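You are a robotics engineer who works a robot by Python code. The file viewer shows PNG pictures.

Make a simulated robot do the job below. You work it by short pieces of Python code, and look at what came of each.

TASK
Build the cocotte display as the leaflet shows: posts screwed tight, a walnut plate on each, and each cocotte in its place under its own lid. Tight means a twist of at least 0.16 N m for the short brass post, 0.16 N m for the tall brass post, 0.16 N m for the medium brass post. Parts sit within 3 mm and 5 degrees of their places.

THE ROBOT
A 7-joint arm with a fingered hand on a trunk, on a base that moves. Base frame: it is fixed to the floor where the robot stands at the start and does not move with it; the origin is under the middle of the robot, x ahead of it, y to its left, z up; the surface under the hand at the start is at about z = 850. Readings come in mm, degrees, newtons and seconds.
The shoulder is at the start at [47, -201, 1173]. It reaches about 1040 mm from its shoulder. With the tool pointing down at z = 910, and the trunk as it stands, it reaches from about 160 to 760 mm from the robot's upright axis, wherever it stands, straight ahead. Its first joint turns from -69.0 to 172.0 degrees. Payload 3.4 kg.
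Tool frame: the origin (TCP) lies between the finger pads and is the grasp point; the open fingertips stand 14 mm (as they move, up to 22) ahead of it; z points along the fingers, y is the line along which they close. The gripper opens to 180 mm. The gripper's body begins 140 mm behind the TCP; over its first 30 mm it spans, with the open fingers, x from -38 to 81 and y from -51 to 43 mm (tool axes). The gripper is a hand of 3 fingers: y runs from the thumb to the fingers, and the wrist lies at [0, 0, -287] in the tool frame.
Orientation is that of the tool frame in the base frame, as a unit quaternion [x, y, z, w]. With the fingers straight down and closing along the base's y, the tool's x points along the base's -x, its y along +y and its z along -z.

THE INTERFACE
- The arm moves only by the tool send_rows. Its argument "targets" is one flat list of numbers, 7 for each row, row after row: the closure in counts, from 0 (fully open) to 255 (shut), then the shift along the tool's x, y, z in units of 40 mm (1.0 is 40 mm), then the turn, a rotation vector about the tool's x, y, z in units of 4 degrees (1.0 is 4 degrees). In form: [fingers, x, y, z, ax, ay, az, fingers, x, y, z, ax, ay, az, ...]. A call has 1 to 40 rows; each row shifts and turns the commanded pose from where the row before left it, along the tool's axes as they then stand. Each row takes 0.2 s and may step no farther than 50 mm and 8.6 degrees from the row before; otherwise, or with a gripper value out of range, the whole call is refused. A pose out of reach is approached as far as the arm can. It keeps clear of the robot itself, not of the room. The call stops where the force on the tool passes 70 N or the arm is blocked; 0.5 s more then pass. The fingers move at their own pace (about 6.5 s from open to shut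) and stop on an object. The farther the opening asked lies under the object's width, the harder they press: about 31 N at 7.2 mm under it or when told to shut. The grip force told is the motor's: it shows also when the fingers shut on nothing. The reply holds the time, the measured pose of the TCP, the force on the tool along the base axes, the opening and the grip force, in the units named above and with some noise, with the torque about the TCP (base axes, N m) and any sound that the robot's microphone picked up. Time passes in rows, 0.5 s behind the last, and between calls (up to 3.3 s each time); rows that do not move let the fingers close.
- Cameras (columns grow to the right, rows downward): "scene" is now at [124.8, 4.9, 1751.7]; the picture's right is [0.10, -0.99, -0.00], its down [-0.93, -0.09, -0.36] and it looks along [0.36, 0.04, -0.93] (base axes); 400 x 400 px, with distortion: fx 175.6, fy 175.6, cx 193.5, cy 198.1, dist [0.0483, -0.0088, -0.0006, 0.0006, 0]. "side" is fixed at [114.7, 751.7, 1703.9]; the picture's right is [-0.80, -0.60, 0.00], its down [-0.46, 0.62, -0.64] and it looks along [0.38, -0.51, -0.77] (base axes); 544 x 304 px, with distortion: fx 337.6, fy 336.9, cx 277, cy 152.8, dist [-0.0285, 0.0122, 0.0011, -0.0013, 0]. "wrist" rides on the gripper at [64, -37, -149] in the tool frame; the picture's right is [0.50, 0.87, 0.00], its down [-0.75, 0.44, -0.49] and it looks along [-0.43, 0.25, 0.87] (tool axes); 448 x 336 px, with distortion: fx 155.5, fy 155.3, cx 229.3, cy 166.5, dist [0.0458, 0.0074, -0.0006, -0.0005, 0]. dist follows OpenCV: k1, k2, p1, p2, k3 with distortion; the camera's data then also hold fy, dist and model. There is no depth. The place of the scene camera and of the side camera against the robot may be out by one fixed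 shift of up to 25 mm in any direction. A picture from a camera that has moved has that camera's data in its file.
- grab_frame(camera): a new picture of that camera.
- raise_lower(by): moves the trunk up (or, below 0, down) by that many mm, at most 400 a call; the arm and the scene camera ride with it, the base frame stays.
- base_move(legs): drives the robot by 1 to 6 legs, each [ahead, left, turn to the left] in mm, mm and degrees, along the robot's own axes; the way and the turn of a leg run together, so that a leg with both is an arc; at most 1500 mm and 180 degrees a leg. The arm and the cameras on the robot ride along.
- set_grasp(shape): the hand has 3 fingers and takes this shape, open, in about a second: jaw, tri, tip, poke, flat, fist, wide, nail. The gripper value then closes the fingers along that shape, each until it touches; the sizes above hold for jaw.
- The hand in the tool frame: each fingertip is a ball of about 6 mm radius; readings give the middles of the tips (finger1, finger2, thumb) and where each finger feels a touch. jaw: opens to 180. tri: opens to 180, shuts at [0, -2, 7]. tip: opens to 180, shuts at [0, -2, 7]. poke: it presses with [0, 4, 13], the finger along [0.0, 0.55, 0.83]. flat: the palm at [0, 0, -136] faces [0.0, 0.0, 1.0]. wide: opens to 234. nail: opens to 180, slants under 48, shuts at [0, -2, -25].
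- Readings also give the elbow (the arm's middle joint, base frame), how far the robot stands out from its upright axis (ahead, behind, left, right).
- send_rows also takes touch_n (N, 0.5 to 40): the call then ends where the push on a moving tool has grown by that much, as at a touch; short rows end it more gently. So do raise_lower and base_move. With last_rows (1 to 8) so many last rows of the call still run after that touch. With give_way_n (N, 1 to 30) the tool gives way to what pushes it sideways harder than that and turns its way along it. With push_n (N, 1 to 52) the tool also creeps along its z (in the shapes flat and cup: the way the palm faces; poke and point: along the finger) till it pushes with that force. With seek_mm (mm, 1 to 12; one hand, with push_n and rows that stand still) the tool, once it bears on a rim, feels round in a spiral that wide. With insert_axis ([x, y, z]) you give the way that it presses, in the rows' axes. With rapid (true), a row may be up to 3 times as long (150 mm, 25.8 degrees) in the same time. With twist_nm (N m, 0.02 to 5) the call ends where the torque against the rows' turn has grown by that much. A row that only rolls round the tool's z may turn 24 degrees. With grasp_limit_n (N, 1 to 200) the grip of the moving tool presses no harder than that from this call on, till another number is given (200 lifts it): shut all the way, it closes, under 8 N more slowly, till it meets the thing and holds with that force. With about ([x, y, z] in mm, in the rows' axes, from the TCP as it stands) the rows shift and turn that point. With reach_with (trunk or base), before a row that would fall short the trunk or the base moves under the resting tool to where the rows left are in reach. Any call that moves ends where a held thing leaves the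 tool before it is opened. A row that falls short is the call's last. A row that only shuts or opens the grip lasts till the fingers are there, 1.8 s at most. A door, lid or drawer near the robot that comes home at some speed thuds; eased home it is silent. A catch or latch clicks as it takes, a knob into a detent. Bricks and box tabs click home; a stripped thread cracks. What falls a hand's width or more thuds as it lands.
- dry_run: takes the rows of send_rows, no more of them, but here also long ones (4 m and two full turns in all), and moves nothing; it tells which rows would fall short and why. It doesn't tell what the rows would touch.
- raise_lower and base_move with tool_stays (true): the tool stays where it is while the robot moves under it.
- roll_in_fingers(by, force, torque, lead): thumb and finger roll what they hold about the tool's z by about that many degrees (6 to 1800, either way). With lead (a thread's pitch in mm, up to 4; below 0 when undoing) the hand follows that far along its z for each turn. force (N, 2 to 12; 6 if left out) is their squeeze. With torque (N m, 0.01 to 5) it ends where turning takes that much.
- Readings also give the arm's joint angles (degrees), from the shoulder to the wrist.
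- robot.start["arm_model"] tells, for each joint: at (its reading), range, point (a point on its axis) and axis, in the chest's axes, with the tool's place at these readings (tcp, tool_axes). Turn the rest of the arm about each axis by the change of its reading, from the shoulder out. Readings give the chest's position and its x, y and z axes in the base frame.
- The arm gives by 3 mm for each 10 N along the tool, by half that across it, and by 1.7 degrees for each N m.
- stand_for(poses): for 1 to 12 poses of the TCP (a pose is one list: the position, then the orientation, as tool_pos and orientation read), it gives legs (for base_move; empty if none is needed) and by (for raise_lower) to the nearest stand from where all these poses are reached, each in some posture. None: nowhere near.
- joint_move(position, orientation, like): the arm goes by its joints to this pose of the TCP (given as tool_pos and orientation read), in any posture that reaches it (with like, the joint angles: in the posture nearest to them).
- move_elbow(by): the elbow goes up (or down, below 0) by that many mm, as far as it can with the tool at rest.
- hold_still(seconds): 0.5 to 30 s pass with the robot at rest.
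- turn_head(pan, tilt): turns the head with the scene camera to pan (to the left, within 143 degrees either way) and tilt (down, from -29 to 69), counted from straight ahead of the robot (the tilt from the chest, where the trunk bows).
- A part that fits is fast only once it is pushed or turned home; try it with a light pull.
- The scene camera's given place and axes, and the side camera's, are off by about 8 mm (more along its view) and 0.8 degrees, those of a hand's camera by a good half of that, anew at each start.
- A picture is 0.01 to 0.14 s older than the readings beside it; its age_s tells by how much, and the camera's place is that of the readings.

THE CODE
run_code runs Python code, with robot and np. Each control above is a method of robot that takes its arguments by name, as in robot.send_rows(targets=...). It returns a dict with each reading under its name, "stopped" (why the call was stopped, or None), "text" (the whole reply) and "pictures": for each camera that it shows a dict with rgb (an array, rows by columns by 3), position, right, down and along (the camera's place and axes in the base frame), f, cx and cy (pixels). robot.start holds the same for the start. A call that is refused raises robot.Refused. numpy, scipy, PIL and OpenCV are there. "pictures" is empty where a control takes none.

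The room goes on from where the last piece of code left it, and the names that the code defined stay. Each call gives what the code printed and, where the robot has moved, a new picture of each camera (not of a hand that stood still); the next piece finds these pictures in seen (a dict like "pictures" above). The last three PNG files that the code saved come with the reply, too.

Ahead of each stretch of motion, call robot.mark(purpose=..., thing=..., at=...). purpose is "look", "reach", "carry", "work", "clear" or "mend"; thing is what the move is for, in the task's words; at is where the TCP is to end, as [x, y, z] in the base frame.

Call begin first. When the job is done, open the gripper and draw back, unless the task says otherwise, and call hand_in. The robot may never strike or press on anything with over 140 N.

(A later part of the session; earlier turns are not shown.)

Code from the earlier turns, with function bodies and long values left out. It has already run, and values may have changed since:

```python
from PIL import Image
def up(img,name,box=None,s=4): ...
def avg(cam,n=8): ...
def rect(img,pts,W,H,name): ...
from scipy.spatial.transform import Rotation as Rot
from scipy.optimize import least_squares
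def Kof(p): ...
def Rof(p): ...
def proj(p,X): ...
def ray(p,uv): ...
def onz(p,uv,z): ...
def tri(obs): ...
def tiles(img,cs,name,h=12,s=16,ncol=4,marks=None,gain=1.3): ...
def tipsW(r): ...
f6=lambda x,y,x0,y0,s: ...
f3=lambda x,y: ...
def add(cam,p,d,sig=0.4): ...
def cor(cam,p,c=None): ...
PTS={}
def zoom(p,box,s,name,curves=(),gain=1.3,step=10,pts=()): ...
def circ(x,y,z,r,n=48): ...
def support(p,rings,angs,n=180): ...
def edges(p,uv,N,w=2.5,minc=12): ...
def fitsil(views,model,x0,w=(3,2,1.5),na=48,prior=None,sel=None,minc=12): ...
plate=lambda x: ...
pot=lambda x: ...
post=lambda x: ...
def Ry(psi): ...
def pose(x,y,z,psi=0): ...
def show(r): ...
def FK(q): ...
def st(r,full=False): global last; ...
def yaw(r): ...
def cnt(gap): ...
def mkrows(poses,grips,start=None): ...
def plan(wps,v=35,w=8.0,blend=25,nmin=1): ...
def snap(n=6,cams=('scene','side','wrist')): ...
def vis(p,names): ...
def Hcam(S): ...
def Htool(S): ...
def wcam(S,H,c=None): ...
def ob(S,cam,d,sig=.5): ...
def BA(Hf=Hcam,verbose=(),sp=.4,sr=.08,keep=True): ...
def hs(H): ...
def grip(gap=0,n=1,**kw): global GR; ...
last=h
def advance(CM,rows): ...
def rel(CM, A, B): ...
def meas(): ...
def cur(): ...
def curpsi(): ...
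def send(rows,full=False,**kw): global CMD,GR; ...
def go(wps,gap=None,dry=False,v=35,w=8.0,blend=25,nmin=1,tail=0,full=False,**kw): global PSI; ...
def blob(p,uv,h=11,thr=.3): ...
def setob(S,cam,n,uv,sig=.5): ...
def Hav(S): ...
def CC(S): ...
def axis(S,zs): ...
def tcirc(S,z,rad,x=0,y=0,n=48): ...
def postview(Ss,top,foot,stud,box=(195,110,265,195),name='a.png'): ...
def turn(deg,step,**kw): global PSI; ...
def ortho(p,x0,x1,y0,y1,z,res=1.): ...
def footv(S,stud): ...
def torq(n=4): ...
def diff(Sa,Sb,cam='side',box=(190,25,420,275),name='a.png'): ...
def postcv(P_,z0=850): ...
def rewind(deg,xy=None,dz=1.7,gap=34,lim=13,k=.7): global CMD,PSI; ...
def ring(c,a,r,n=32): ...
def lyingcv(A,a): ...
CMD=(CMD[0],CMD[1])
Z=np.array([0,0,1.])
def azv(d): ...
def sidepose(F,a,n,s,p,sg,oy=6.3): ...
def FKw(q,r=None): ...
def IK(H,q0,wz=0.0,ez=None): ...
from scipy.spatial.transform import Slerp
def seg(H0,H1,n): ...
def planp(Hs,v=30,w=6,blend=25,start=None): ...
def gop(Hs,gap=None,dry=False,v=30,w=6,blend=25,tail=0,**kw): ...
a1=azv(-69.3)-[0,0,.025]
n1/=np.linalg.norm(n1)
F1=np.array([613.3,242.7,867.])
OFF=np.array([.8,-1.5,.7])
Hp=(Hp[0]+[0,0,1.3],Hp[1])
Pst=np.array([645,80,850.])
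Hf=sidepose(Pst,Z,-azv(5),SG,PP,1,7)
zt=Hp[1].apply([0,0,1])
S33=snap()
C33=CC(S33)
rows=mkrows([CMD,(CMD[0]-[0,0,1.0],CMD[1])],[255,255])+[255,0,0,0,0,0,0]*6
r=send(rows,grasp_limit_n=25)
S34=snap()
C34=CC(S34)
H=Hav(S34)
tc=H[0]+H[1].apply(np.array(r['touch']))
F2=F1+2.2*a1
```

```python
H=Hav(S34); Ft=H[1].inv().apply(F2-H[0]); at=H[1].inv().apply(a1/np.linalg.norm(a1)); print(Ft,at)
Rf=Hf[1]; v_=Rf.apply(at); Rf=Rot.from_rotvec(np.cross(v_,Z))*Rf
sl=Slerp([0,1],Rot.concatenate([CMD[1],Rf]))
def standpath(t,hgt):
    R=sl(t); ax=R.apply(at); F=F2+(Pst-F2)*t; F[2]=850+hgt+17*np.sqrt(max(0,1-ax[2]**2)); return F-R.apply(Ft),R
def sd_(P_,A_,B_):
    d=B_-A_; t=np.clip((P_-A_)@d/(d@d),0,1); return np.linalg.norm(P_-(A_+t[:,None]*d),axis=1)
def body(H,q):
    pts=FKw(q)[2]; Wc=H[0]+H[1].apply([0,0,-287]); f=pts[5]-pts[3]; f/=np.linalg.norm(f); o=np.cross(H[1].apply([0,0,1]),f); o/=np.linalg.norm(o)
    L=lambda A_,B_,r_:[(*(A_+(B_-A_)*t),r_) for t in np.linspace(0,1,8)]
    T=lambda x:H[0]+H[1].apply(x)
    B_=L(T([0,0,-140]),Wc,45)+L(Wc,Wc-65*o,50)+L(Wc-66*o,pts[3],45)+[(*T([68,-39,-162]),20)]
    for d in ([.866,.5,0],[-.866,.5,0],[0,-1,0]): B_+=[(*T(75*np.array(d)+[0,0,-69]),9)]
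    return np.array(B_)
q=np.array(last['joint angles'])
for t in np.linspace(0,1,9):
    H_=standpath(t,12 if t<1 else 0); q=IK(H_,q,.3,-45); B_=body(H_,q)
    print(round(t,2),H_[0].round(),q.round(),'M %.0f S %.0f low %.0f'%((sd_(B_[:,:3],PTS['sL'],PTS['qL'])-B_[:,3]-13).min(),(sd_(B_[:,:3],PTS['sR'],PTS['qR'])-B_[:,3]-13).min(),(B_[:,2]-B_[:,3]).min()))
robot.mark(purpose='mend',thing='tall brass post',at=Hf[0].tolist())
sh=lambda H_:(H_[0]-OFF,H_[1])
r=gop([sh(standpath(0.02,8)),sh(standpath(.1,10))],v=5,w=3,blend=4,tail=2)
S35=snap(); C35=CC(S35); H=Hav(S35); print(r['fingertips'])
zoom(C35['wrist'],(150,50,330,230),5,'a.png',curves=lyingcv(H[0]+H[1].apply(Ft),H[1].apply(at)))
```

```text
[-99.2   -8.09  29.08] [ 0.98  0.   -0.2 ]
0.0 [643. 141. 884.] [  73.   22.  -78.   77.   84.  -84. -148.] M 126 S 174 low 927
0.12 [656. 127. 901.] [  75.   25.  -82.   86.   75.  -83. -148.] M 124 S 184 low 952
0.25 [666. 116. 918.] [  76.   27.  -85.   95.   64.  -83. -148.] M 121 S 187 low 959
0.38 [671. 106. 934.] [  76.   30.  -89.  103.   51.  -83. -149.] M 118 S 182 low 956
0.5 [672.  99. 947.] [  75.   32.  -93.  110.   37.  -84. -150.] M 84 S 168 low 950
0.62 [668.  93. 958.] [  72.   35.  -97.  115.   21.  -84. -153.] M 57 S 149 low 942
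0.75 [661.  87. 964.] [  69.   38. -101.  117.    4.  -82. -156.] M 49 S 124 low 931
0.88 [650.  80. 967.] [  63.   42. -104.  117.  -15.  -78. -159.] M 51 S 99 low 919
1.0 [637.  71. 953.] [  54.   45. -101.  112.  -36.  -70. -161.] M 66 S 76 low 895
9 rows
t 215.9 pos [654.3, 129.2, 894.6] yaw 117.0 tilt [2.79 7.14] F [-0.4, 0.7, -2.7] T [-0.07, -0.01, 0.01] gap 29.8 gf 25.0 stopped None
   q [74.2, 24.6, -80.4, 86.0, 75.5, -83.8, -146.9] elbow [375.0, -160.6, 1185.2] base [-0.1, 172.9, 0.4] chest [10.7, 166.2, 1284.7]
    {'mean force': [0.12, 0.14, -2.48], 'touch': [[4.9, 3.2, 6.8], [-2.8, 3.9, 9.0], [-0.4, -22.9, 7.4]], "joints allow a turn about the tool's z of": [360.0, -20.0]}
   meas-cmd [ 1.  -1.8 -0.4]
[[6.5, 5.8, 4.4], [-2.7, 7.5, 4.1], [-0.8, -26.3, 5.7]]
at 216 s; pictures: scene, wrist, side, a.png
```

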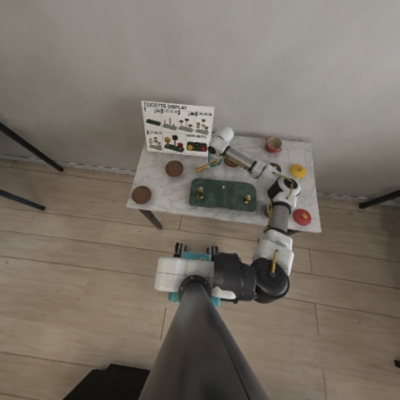

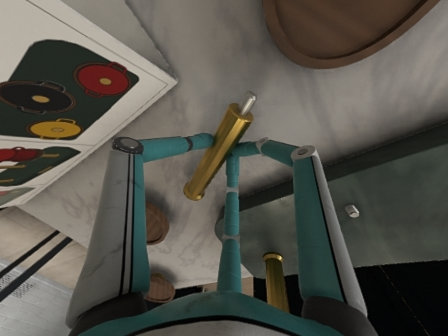

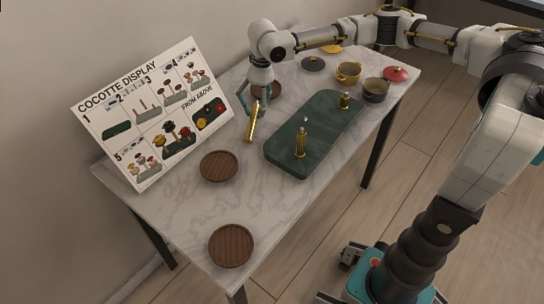

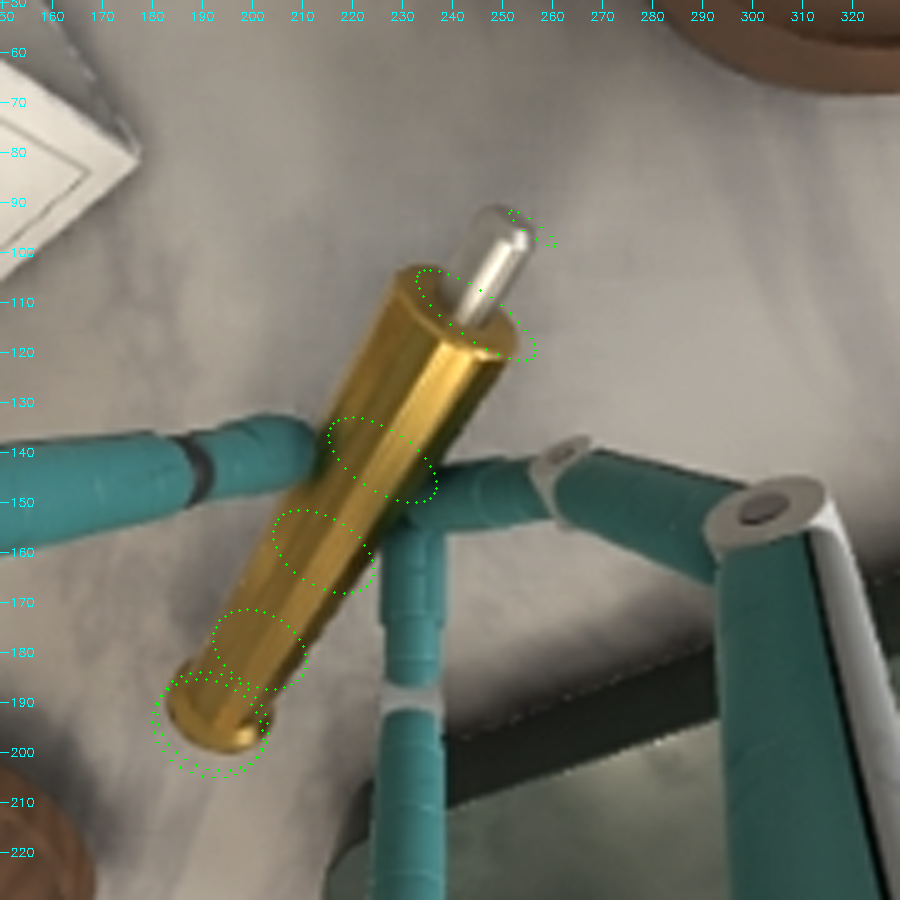

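```python
def fitpost(S,F,a_,cams=('wrist','side'),ws=(4,2.5,1.5),skip=(88,118)):
    C=CC(S); u=np.cross(a_,[.3,.2,.9]); u/=np.linalg.norm(u); v=np.cross(a_,u)
    def un(x): ax=a_+x[3]*u/100+x[4]*v/100; return F+x[:3],ax/np.linalg.norm(ax)
    ss=[s for s in np.arange(22,143,6) if not skip[0]<s<skip[1]]
    def outline(p,x):
        F_,ax=un(x); uv=[];N=[]
        for s in ss:
            c=F_+s*ax; w_=np.cross(ax,c-p['position']); w_/=np.linalg.norm(w_)
            for sg in (1,-1):
                q=proj(p,[c+sg*13.2*w_,c+sg*13.2*w_+ax,c]); t=q[1]-q[0]; n=np.array([t[1],-t[0]]); n*=np.sign(n@(q[0]-q[2]))/np.linalg.norm(n); uv.append(q[0]); N.append(n)
        q=proj(p,[F_,F_+5*ax]); a0=np.arctan2(*(q[0]-q[1])[::-1]); R_=proj(p,np.vstack([ring(F_+.5*ax,ax,16.6,240),ring(F_+3.5*ax,ax,16.6,240)]))
        for an in a0+np.radians(np.arange(-75,76,15)):
            n=np.array([np.cos(an),np.sin(an)]); uv.append(R_[(R_@n).argmax()]); N.append(n)
        return np.array(uv),np.array(N)
    x=np.zeros(5)
    for w_ in ws:
        D=[]
        for c in cams:
            uv,N=outline(C[c],x); e,ok=edges(C[c],uv,N,w_ if c=='wrist' else min(w_,2.5),8); D.append((C[c],e,ok))
        def res(x):
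            r_=[]
            for p,e,ok in D:
                uv,N=outline(p,x); r_.append(((uv-e)*N).sum(1)[ok]/.4)
            return np.concatenate(r_+[x/30])
        s=least_squares(res,x,loss='cauchy',diff_step=None); x=s.x
    F_,ax=un(x); H=Hav(S)
    print('foot',F_,'axis',ax.round(3).tolist(),'elev %.1f'%np.degrees(np.arcsin(ax[2])),'tool',H[1].inv().apply(F_+102*ax-H[0]),H[1].inv().apply(ax).round(3).tolist(),'res',np.median(abs(s.fun))*.4,[d[2].sum() for d in D])
    return F_,ax
def showpost(S,F_,ax,name='a.png'):
    C=CC(S); c=proj(C['side'],F_+80*ax)[0].round().astype(int)
    A_=zoom(C['wrist'],(150,60,310,240),5,None,curves=lyingcv(F_,ax)); B_=zoom(C['side'],(c[0]-30,c[1]-38,c[0]+30,c[1]+37),12,None,curves=lyingcv(F_,ax))
    Image.fromarray(np.hstack([A_,B_])).save(name)
Fa,aa=fitpost(S34,F2,a1/np.linalg.norm(a1))
H=Hav(S35); g=H[0]+H[1].apply([0,-9,8]); F0=H[0]+H[1].apply(Ft)-[0,0,8]; a0=(g-F0)/np.linalg.norm(g-F0)
Fb,ab=fitpost(S35,F0,a0); showpost(S35,Fb,ab)
```

```text
foot [613.39 243.46 865.24] axis [0.361, -0.932, -0.019] elev -1.1 tool [-1.86 -9.12 10.14] [0.978, -0.007, -0.208] res 0.1829449311514033 [np.int64(44), np.int64(33)]
foot [617.65 226.15 866.03] axis [0.446, -0.879, 0.169] elev 9.7 tool [-0.97 -9.47 13.29] [0.967, -0.021, -0.256] res 0.21120746950304048 [np.int64(45), np.int64(43)]
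at 216 s; pictures: a.png
```

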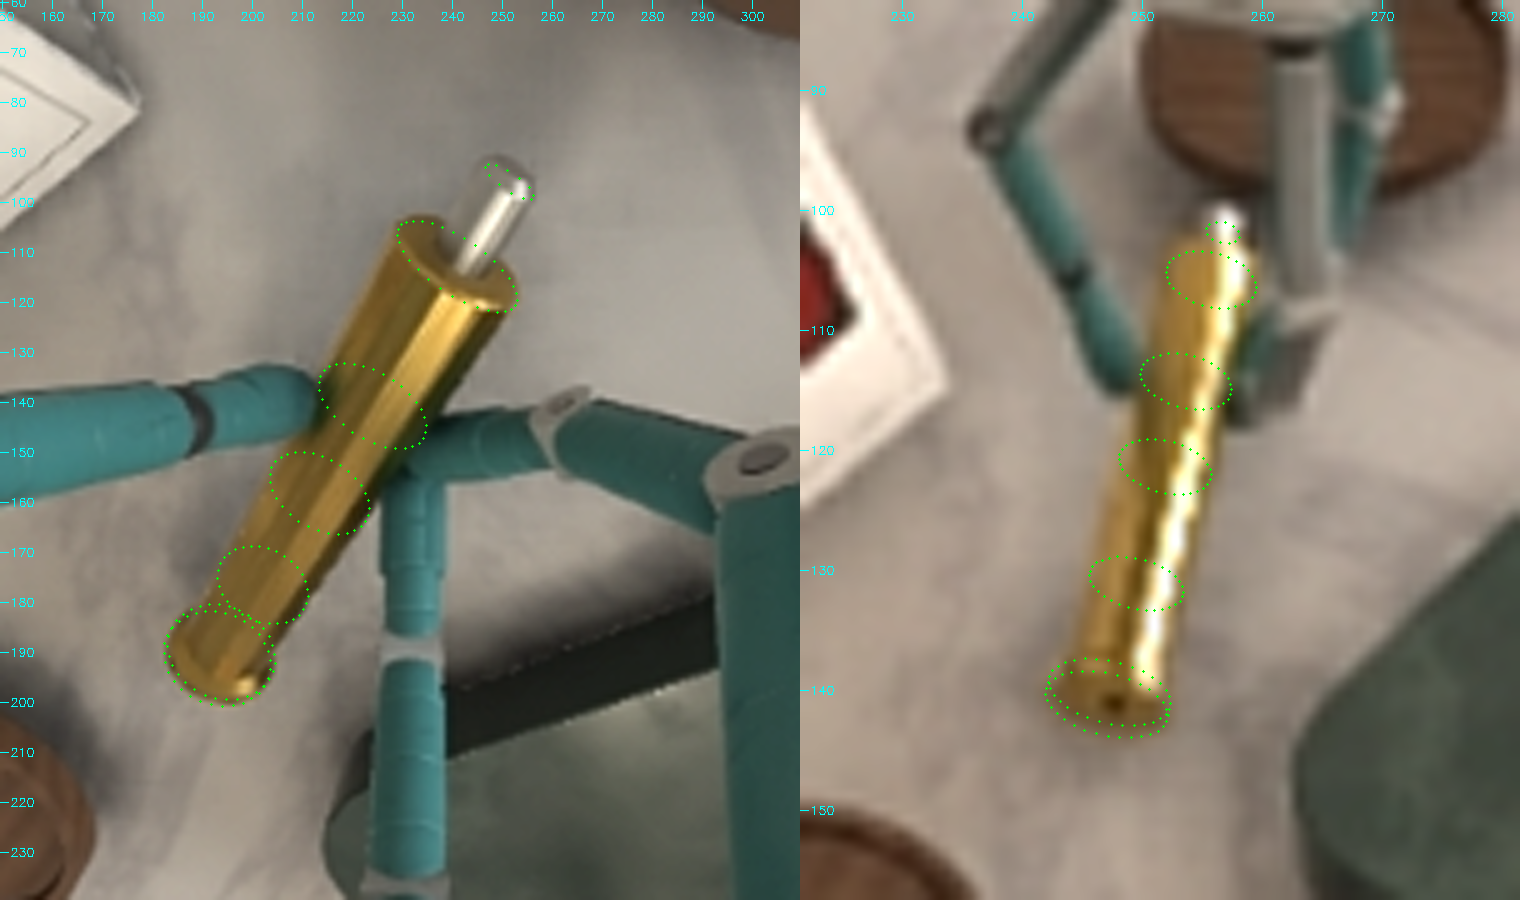

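```python
pe,e=tri([(C35['wrist'],(251,95)),(C35['side'],(257.0,100.2))]); print(pe,e)
fe,e=tri([(C35['wrist'],(193.2,191.3)),(C35['side'],(247.8,141.0))]); print(fe,e,np.linalg.norm(pe-fe))
ax=(pe-fe)/np.linalg.norm(pe-fe); H=Hav(S35); print(H[1].inv().apply(fe+102*ax-H[0]),H[1].inv().apply(ax))
A_=[zoom(CC(S)['side'],(int(c[0])-18,int(c[1])-22,int(c[0])+18,int(c[1])+14),20,None,pts=proj(CC(S)['side'],Hav(S)[0]+Hav(S)[1].apply(S['r']['fingertips'])),gain=1.5) for S in (S34,S35) for c in proj(CC(S)['side'],Hav(S)[0])]
B_=[zoom(CC(S)['wrist'],(195,115,255,175),12,None,gain=1.6) for S in (S34,S35)]
Image.fromarray(np.vstack([np.hstack(A_),np.hstack(B_)])).save('a.png')
```

```text
[691.62  80.39 900.57] [[1.2, 0.4], [-0.3, 0.0]]
[616.79 225.15 867.11] [[0.7, 0.2], [-0.4, -0.0]] 166.36295328637917
[-1.47 -9.47  8.97] [ 0.96 -0.03 -0.29]
at 216 s; pictures: a.png
```

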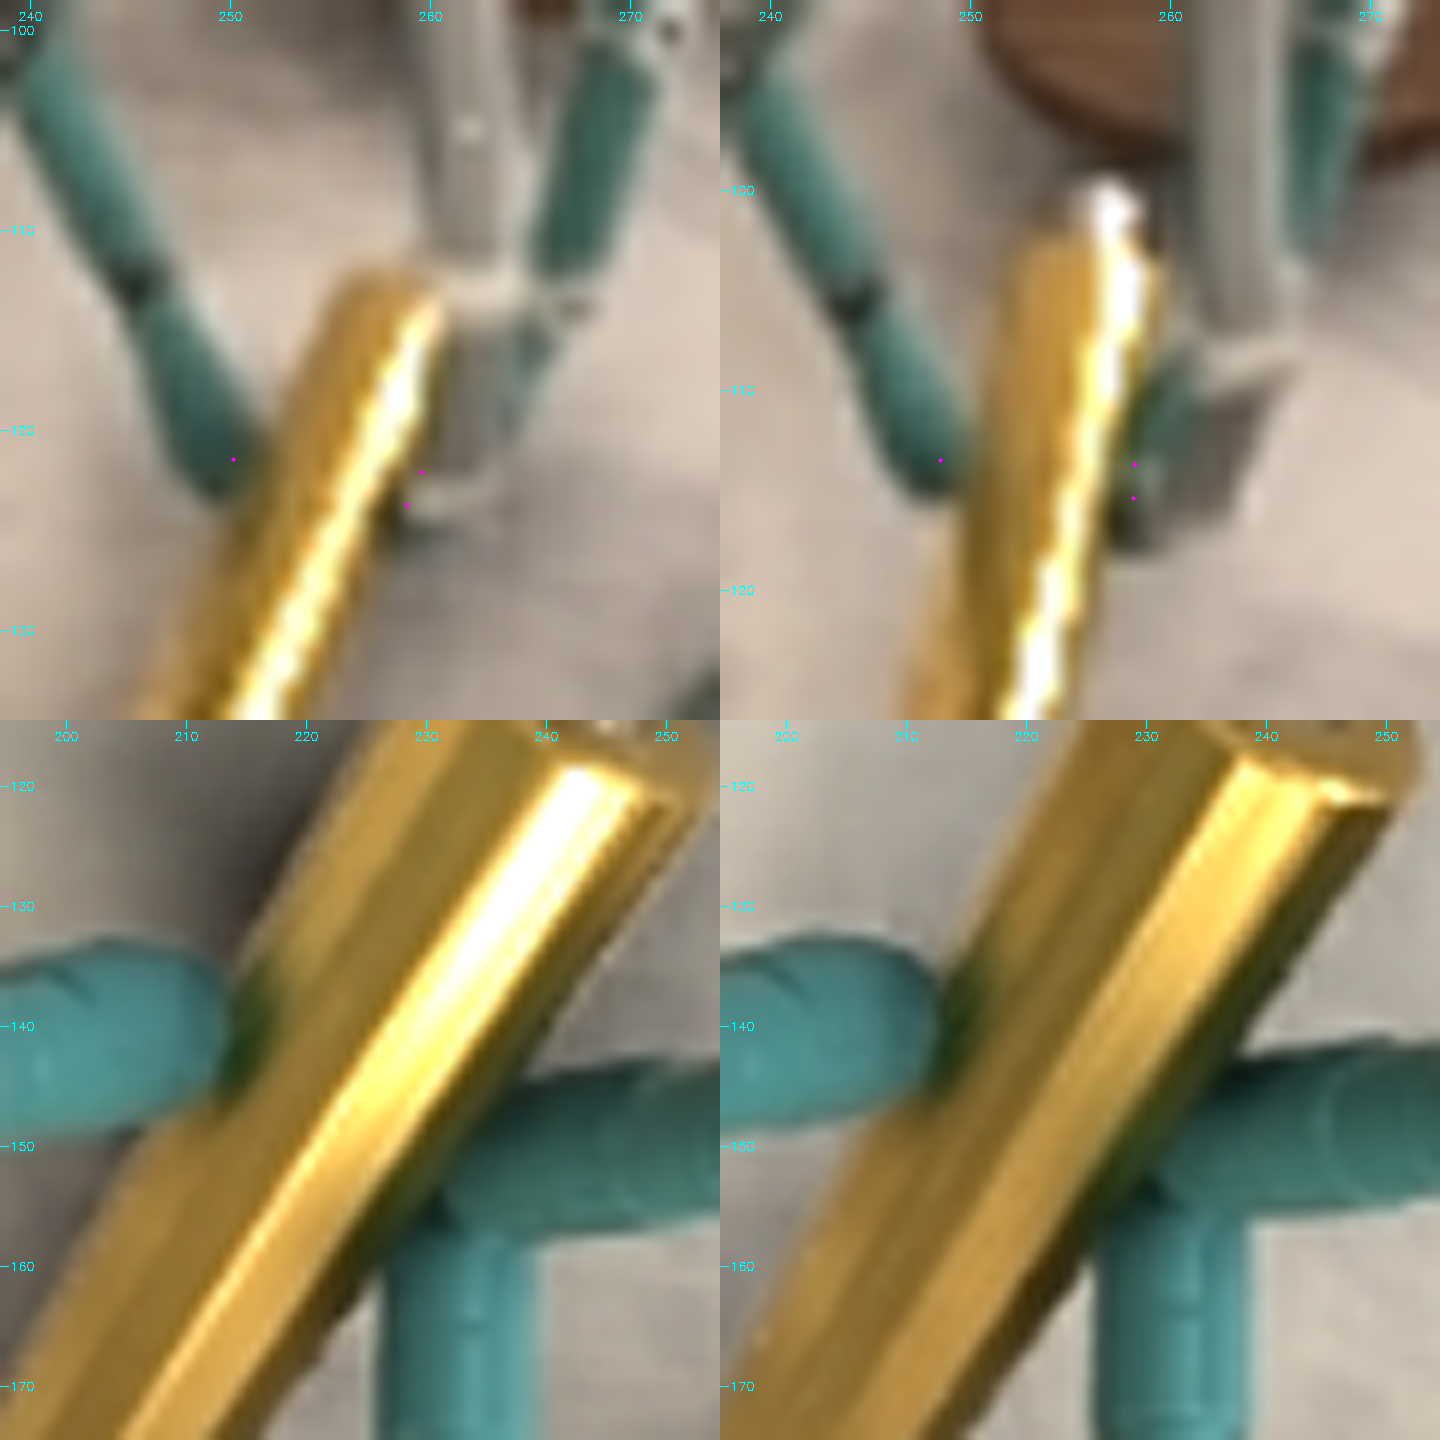

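```python
Ft=H[1].inv().apply(fe-H[0]); at=H[1].inv().apply(ax)
Ps=[sh(standpath(t,hg)) for t,hg in ((.2,6),(.3,9),(.42,10),(.55,10))]
print([ (p_[0].round(),round(np.degrees(np.arcsin(p_[1].apply(at)[2])))) for p_ in Ps])
r=gop(Ps,v=10,w=4,blend=10,tail=2)
S36=snap(); C36=CC(S36); H=Hav(S36); print(r['fingertips'])
showpost(S36,H[0]+H[1].apply(Ft),H[1].apply(at))
```

```text
[(array([662., 122., 913.]), 20), (array([666., 115., 929.]), 29), (array([668., 107., 944.]), 40), (array([665., 101., 955.]), 52)]
16 rows
t 219.6 pos [665.5, 99.0, 955.0] yaw 140.0 tilt [36.72 -5.57] F [-0.7, 0.7, -3.4] T [-0.05, 0.01, 0.02] gap 29.8 gf 25.3 stopped None
   q [77.2, 33.0, -97.9, 113.9, 32.2, -84.3, -148.0] elbow [356.3, -217.0, 1196.6] base [-0.1, 172.9, 0.4] chest [10.0, 166.8, 1285.0]
    {'mean force': [-0.22, 0.14, -2.46], 'touch': [[5.3, 2.2, 7.5], [-3.2, 3.7, 9.3], [0.4, -22.0, 7.6]], "joints allow a turn about the tool's z of": [360.0, -50.0]}
   meas-cmd [ 0.6 -1.6 -0.2]
[[6.5, 5.8, 4.4], [-3.8, 6.9, 3.9], [-0.8, -26.3, 5.7]]
at 220 s; pictures: scene, wrist, side, a.png
```

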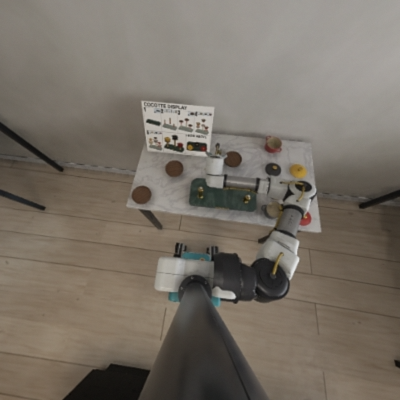

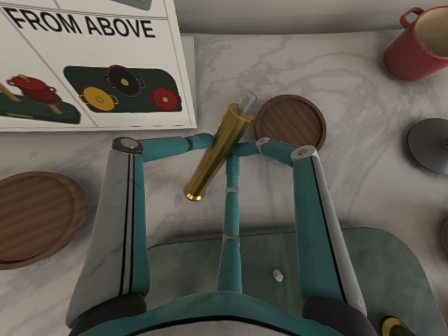

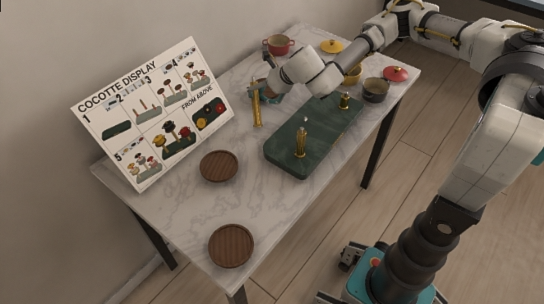

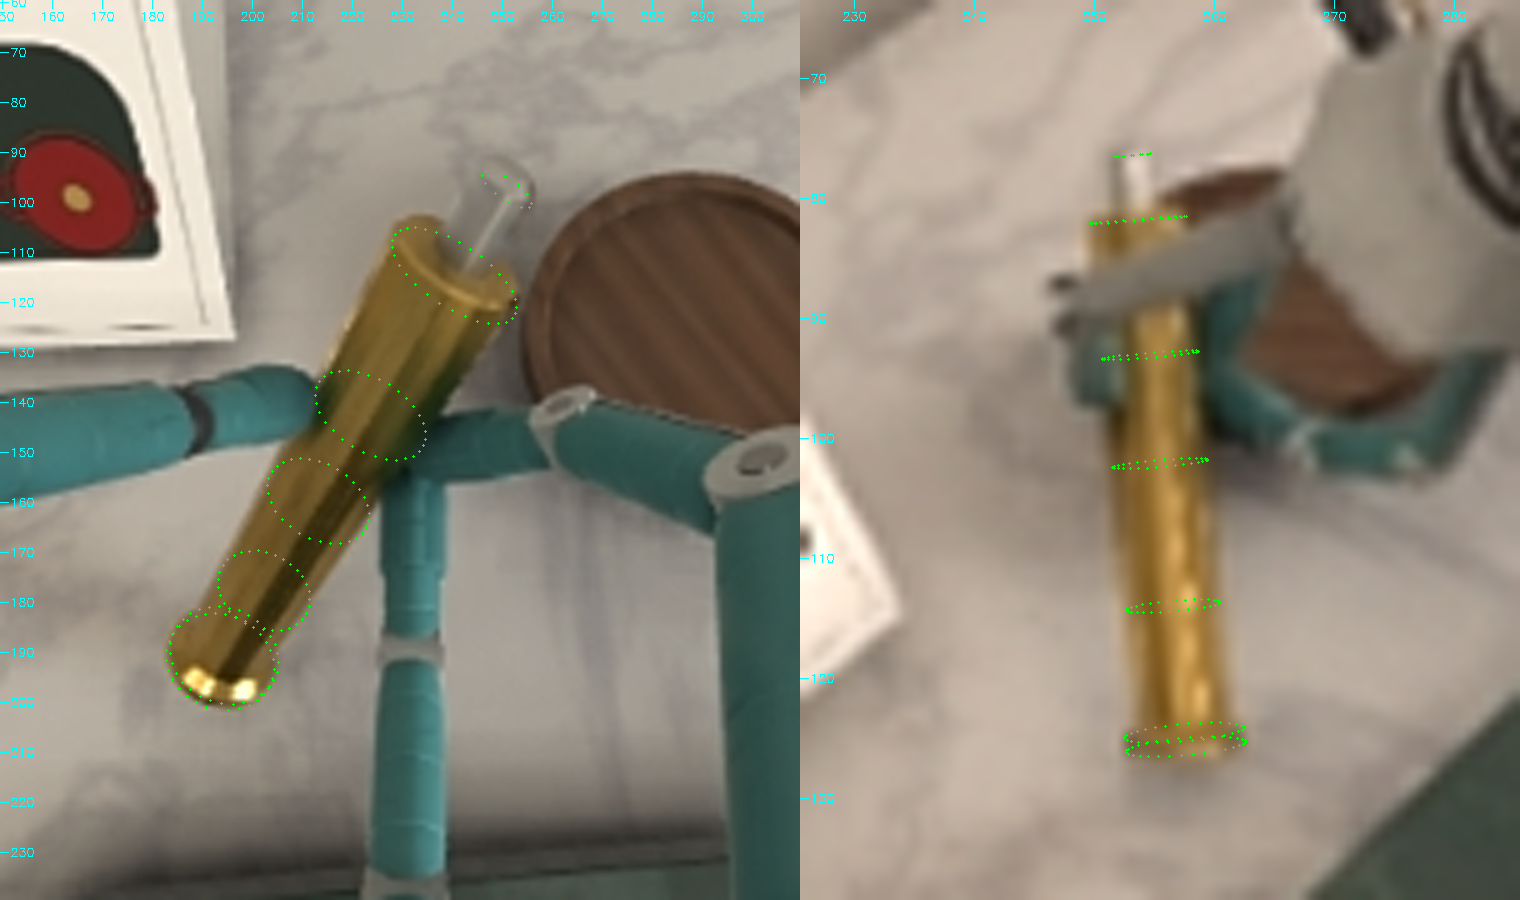

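```python
def upright(R,at):
    v_=R.apply(at); c=np.cross(v_,Z); return Rot.from_rotvec(c/np.linalg.norm(c)*np.arccos(v_@Z/np.linalg.norm(v_)))*R
Rf=upright(Rf,at); sl=Slerp([.55,1],Rot.concatenate([CMD[1],Rf]))
Ps=[sh(standpath(t,hg)) for t,hg in ((.7,10),(.85,10),(1,12))]
q=np.array(last['joint angles'])
for H_ in Ps+[standpath(1,0)]:
    q=IK(H_,q,.3,-40); B_=body(H_,q); print(H_[0].round(),q.round(),'M %.0f S %.0f low %.0f'%((sd_(B_[:,:3],PTS['sL'],PTS['qL'])-B_[:,3]-13).min(),(sd_(B_[:,:3],PTS['sR'],PTS['qR'])-B_[:,3]-13).min(),(B_[:,2]-B_[:,3]).min()))
r=gop(Ps,v=10,w=4,blend=10,tail=2)
S37=snap(); C37=CC(S37); H=Hav(S37); print(r['fingertips'])
Fc,ac=fitpost(S37,H[0]+H[1].apply(Ft),H[1].apply(at),ws=(2.5,1.5)); showpost(S37,Fc,ac)
zoom(C37['scene'],(195,135,245,185),16,'b.png',curves=lyingcv(Fc,ac))
```

```text
[659.  92. 963.] [  72.   37. -101.  118.   14.  -83. -154.] M 56 S 141 low 939
[650.  83. 966.] [  67.   41. -104.  119.   -6.  -79. -158.] M 57 S 113 low 926
[637.  71. 967.] [  59.   47. -103.  117.  -27.  -70. -162.] M 69 S 88 low 914
[638.  70. 956.] [  58.   47. -103.  116.  -28.  -69. -162.] M 69 S 83 low 903
15 rows
t 223.1 pos [638.2, 69.9, 967.2] yaw 179.3 tilt [54.73  5.42] F [0.0, 0.6, -2.8] T [-0.01, 0.01, 0.02] gap 29.7 gf 25.4 stopped None
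   q [72.5, 45.2, -119.0, 118.1, -25.2, -73.9, -152.9] elbow [298.1, -282.2, 1178.5] base [-0.1, 172.9, 0.4] chest [8.5, 164.7, 1284.4]
    {'mean force': [0.39, 0.13, -2.97], 'touch': [[5.5, 3.0, 6.8], [-3.3, 3.7, 9.8], [0.4, -22.5, 7.0]], "joints allow a turn about the tool's z of": [360.0, -40.0]}
   meas-cmd [ 1.3 -1.3  0.2]
[[6.5, 5.8, 4.4], [-3.8, 6.9, 3.9], [-0.8, -26.3, 5.7]]
foot [642.49  81.14 864.9 ] axis [0.048, 0.005, 0.999] elev 87.3 tool [  1.95 -10.11   9.81] [0.972, -0.031, -0.234] res 0.2246721753996991 [np.int64(42), np.int64(43)]
at 223 s; pictures: scene, wrist, side, a.png, b.png
```

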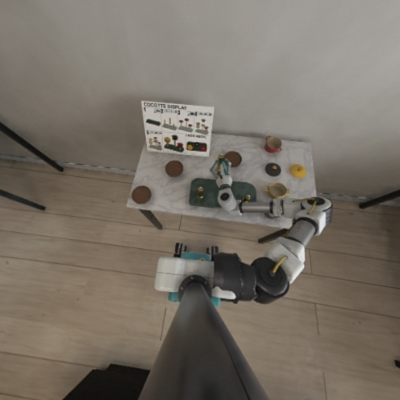

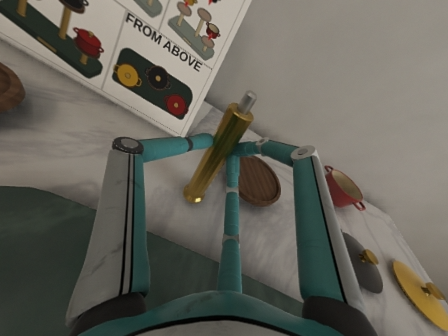

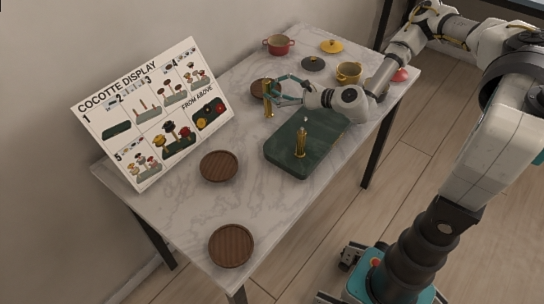

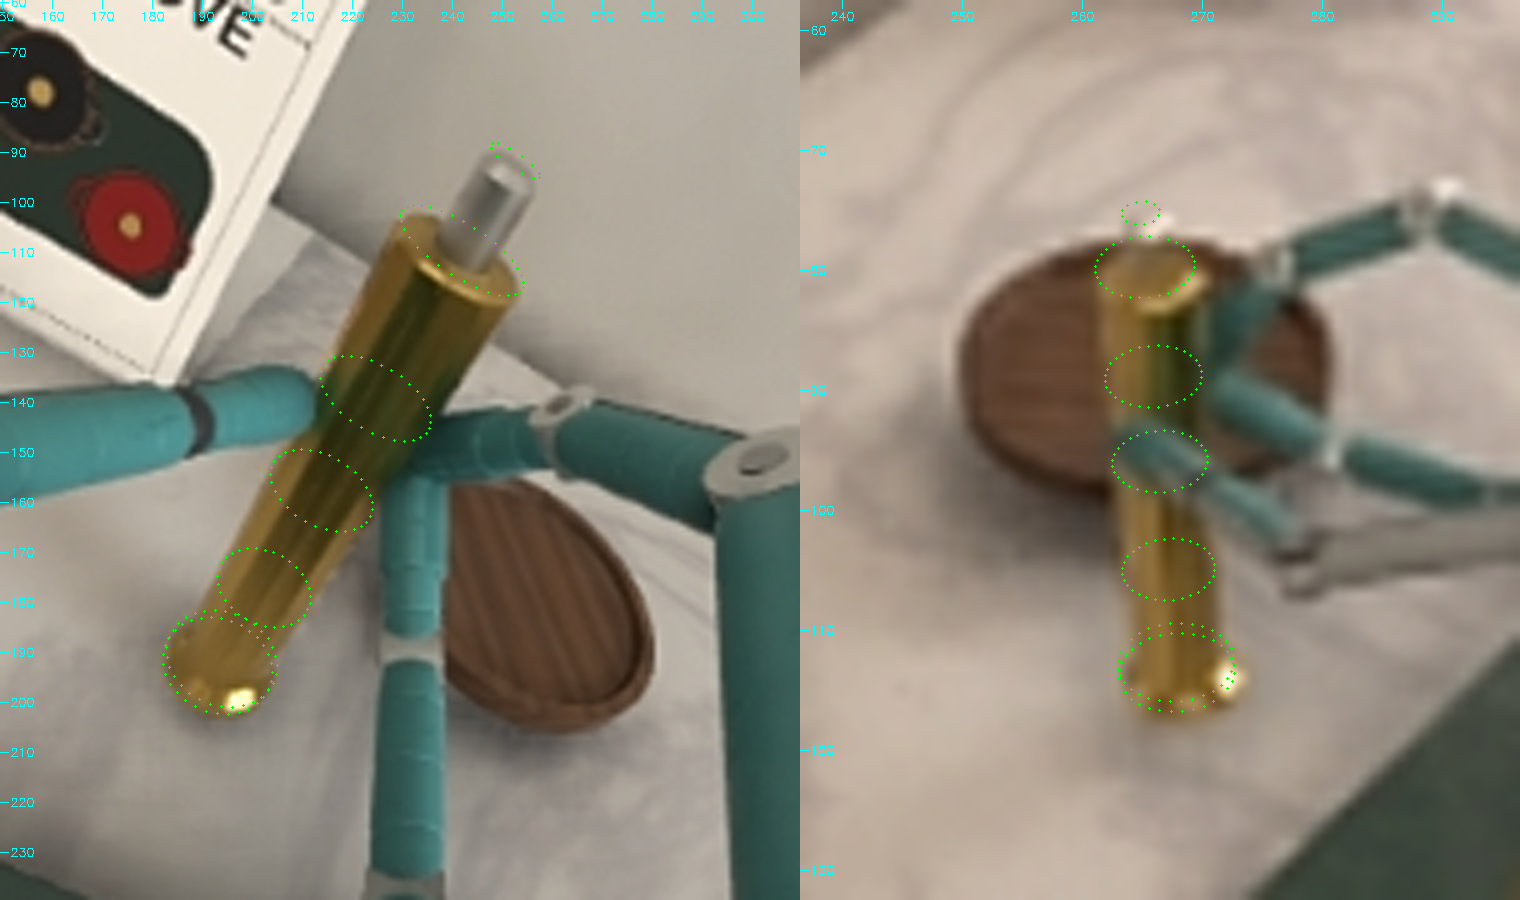

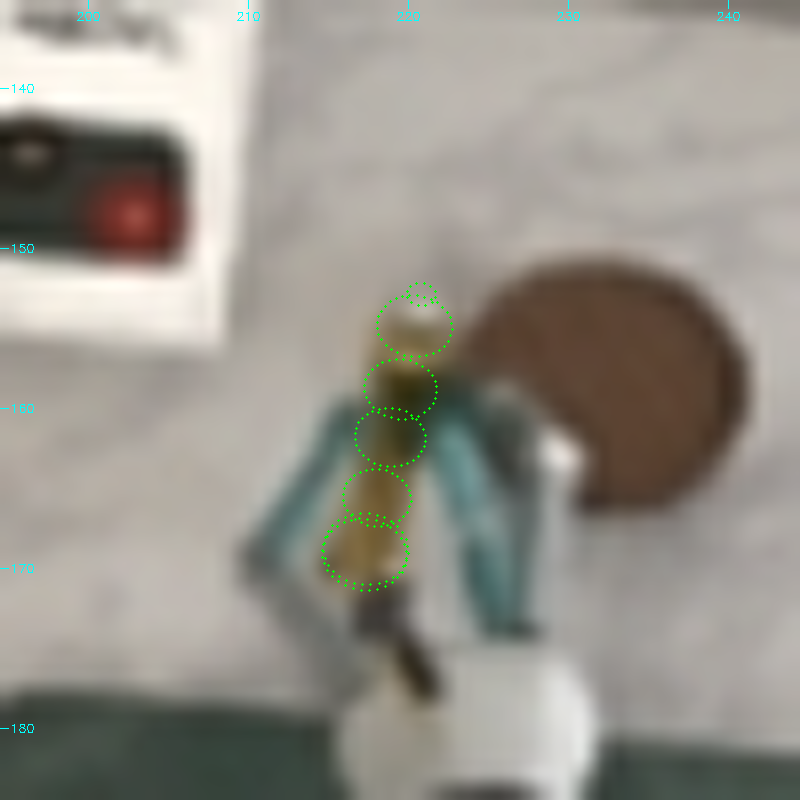

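```python
Rn=Rot.from_euler('y',-1.8,degrees=True)*CMD[1]
r=gop([(CMD[0]-[0,0,7],Rn),(CMD[0]-[0,0,20],Rn)],v=2,w=1,blend=2,touch_n=3)
S38=snap(); C38=CC(S38); H=Hav(S38); CMD=(H[0],Rn)
Fc,ac=fitpost(S38,H[0]+H[1].apply(Ft),Z,ws=(3,2,1.5)); showpost(S38,Fc,ac)
```

```text
13 rows
t 225.7 pos [636.9, 69.3, 956.1] yaw 179.2 tilt [55.15  5.34] F [-0.2, -1.4, -1.5] T [0.01, 0.0, 0.0] gap 30.0 gf 25.3 stopped stopped in row 10: the force on the tool changed by as much as was asked; the commanded pose now lies on the row's line, as far along as the tool got
   q [71.6, 44.2, -120.5, 115.7, -28.3, -74.4, -150.5] elbow [298.7, -277.6, 1171.5] base [-0.2, 172.9, 0.4] chest [8.0, 164.6, 1284.2]
    {'touch': [[6.0, 2.8, 6.6], [-3.1, 4.1, 10.1], [0.1, -22.4, 5.9]], "joints allow a turn about the tool's z of": [360.0, -40.0], 'stopped in row 10': "the force on the tool changed by as much as was asked; the commanded pose now lies on the row's line, as far along as the tool got"}
foot [646.34  80.76 849.12] axis [-0.005, 0.006, 1.0] elev 89.6 tool [ -2.35 -10.19  10.8 ] [0.966, -0.033, -0.258] res 0.16844197194990518 [np.int64(44), np.int64(43)]
at 226 s; pictures: scene, wrist, side, a.png
```

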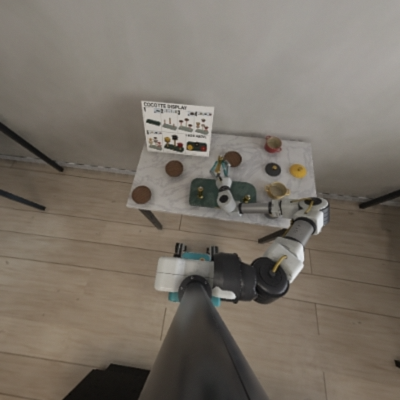

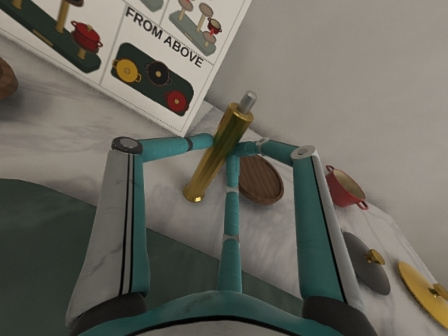

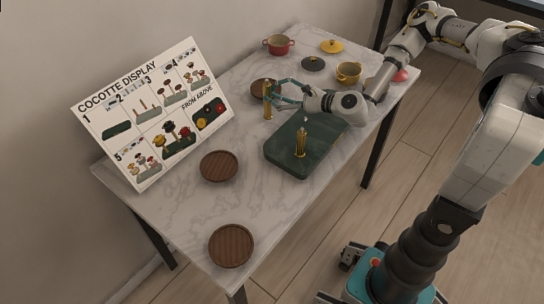

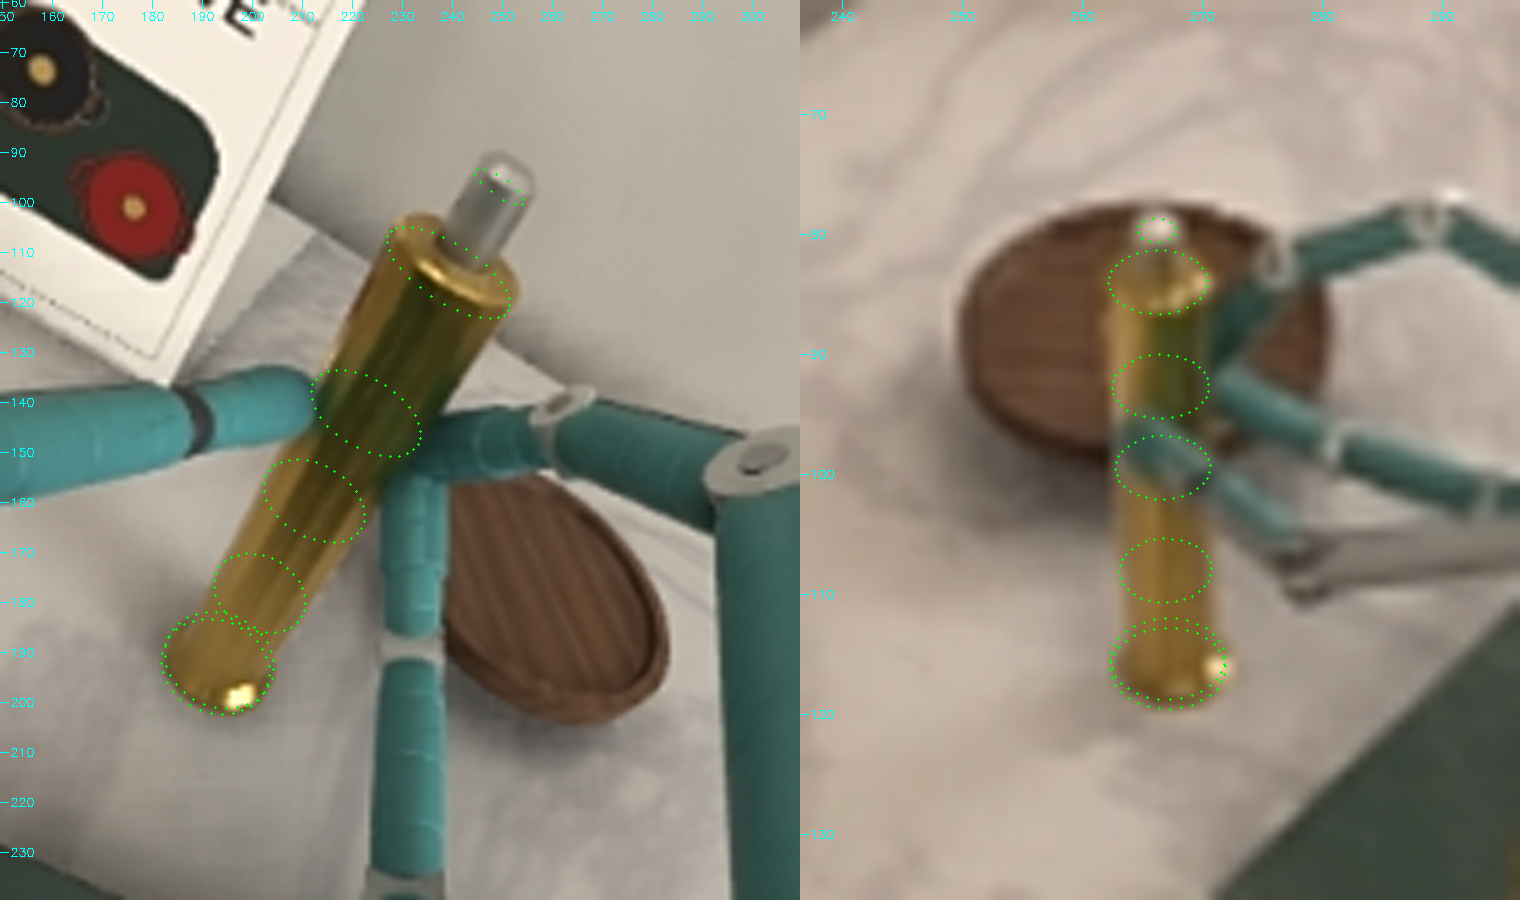

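```python
rows=mkrows([(CMD[0]-[0,0,.8],CMD[1])],[255])+[255,0,0,0,0,0,0]*3+[cnt(76),0,0,0,0,0,0]*2
r=send(rows,grasp_limit_n=5)
S39=snap(); C39=CC(S39); H=Hav(S39); print(r['fingertips'],H[0]-CMD[0])
Fc,ac=fitpost(S39,Fc,Z,ws=(3,2,1.5),skip=(0,0)); showpost(S39,Fc,ac)
Rt=Ry(122); s2=Slerp([0,1],Rot.concatenate([CMD[1],Rt])); zt=CMD[1].apply([0,0,1])
Ws=[(CMD[0]-55*zt,CMD[1]),(np.array([590,72,1062.]),s2(.45)),(np.array([Fc[0],Fc[1],1056.]),Rt)]
q=np.array(last['joint angles']); out=[]
for H_ in planp(Ws,v=15,w=5.5,blend=25):
    q=IK(H_,q,.3,0); B_=body(H_,q); T_=H_[0]+H_[1].apply(r['fingertips'])
    out.append([(sd_(T_,Fc,Fc+166*Z)-20).min(),(sd_(B_[:,:3],PTS['sL'],PTS['qL'])-B_[:,3]-13).min(),q[6]])
print(np.round(out).T)
```

```text
t 228.0 pos [636.9, 69.2, 955.9] yaw 179.5 tilt [55.17  5.4 ] F [-0.8, -0.1, 0.3] T [-0.01, 0.06, -0.02] gap 76.0 gf 0.0 stopped None
   q [71.5, 44.3, -120.5, 115.7, -28.4, -74.4, -150.4] elbow [298.7, -277.6, 1171.5] base [-0.1, 172.9, 0.4] chest [8.0, 164.7, 1284.2]
    {'mean force': [-0.1, 0.04, 0.25], "joints allow a turn about the tool's z of": [360.0, -40.0]}
   meas-cmd [-0.1 -1.   0.8]
[[37.4, 22.1, 7.0], [-38.7, 21.3, 6.7], [-0.3, -45.1, 7.5]] [-0.   -0.11  0.57]
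foot [645.45  80.79 850.11] axis [0.01, -0.006, 1.0] elev 89.4 tool [-1.02 -9.13 10.96] [0.97, -0.019, -0.244] res 0.20740210940845305 [np.int64(52), np.int64(46)]
[[  13.   14.   19.   28.   34.   36.   38.   35.   35.   37.   39.   39.   38.   36.   34.   33.   31.   31.   31.   32.   34.   35.   34.]
 [  68.   69.   68.   67.   65.   66.   71.   80.   92.  106.  105.  106.  108.  112.  117.  122.  130.  138.  147.  157.  165.  171.  173.]
 [-153. -153. -153. -153. -153. -152. -151. -150. -149. -149. -148. -147. -147. -147. -147. -147. -148. -148. -149. -150. -151. -152. -152.]]
at 228 s; pictures: scene, wrist, side, a.png
```

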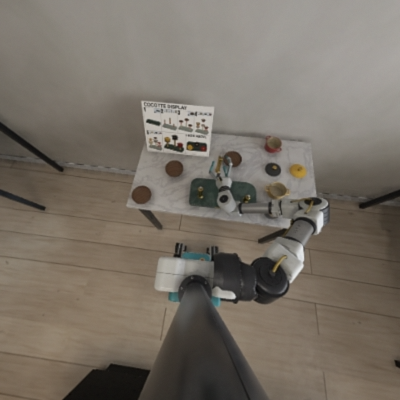

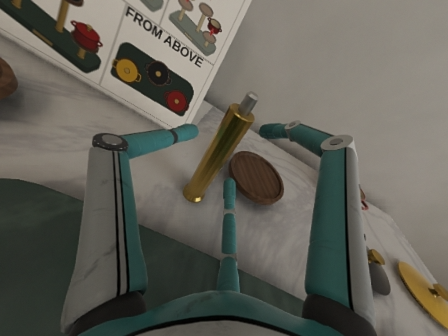

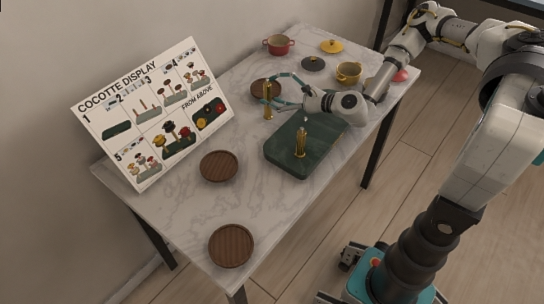

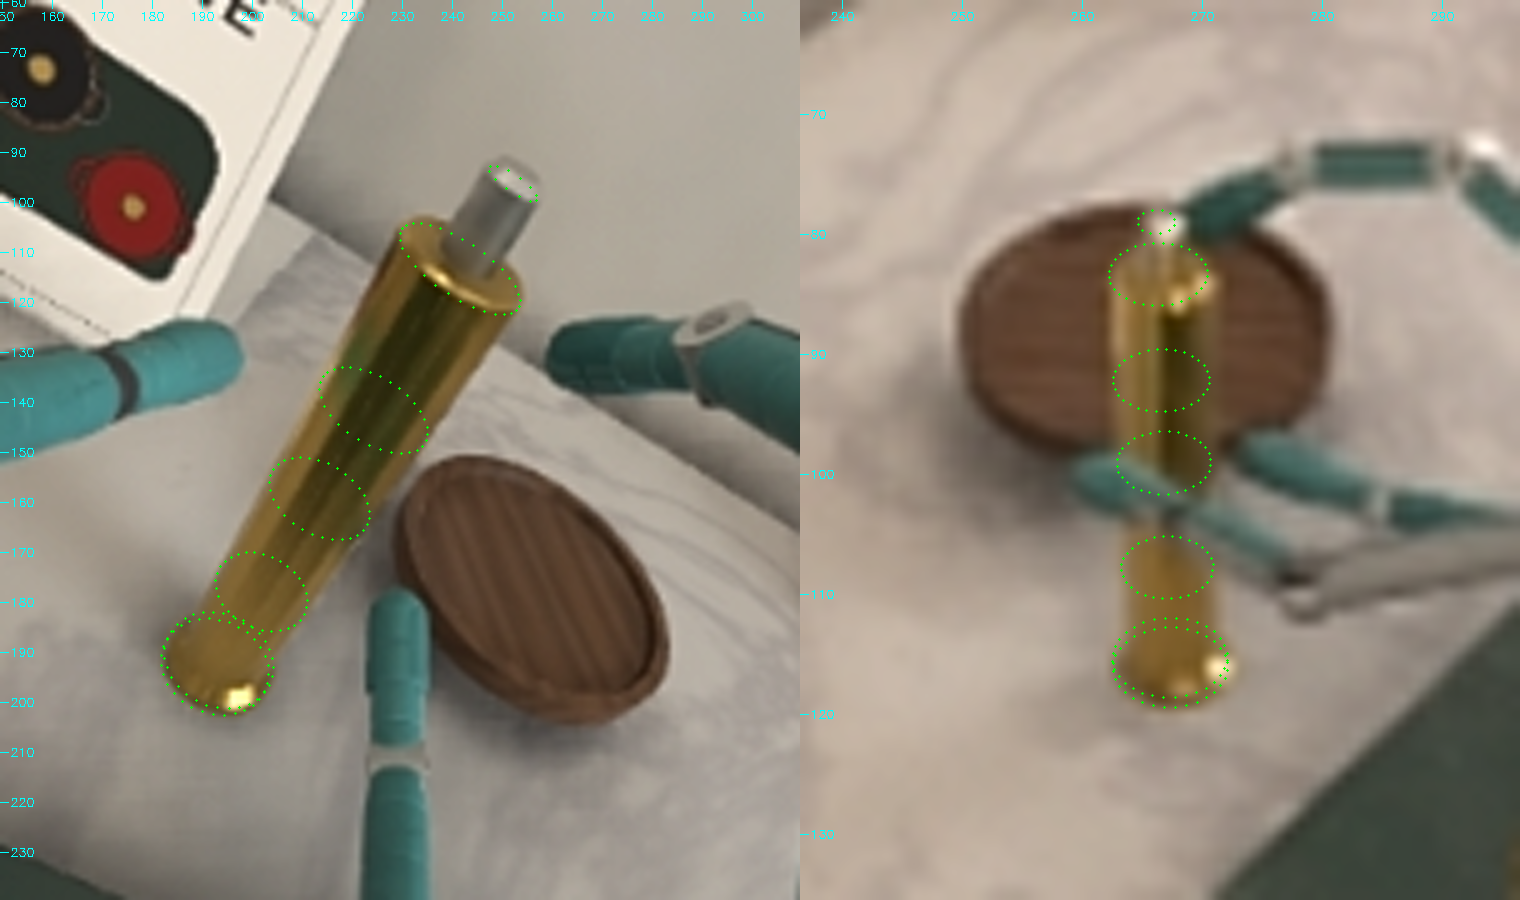

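```python
robot.mark(purpose='mend',thing='tall brass post',at=[646,80,943])
r=gop(Ws,v=12,w=5,blend=25); PSI=122
S40=snap(); C40=CC(S40); print(hs(Hav(S40)),Hav(S40)[0]-CMD[0])
PTS['pT2']=np.array([645.7,80.3,1015.5])
zoom(C40['wrist'],(190,100,270,180),10,'a.png',curves=postcv(PTS['pT2']),pts=proj(C40['wrist'],axis(S40,[40.5,204])))
```

```text
26 rows
t 233.7 pos [644.5, 81.1, 1056.1] yaw 122.2 tilt [ 0.35 -0.32] F [0.6, 0.1, 0.1] T [0.0, 0.04, 0.02] gap 75.6 gf 0.2 stopped None
   q [88.5, 26.0, -77.3, 87.8, 86.6, -101.7, -151.0] elbow [382.4, -170.3, 1273.5] base [-0.1, 172.9, 0.4] chest [10.5, 165.7, 1284.4]
    {"joints allow a turn about the tool's z of": [320.0, -20.0]}
   meas-cmd [-0.9  0.3  0.1]
(array([ 644.4,   81.6, 1055.9]), array([ 0.25, -0.33]), 122.2) [-1.03  0.79 -0.14]
at 234 s; pictures: scene, wrist, side, a.png
```

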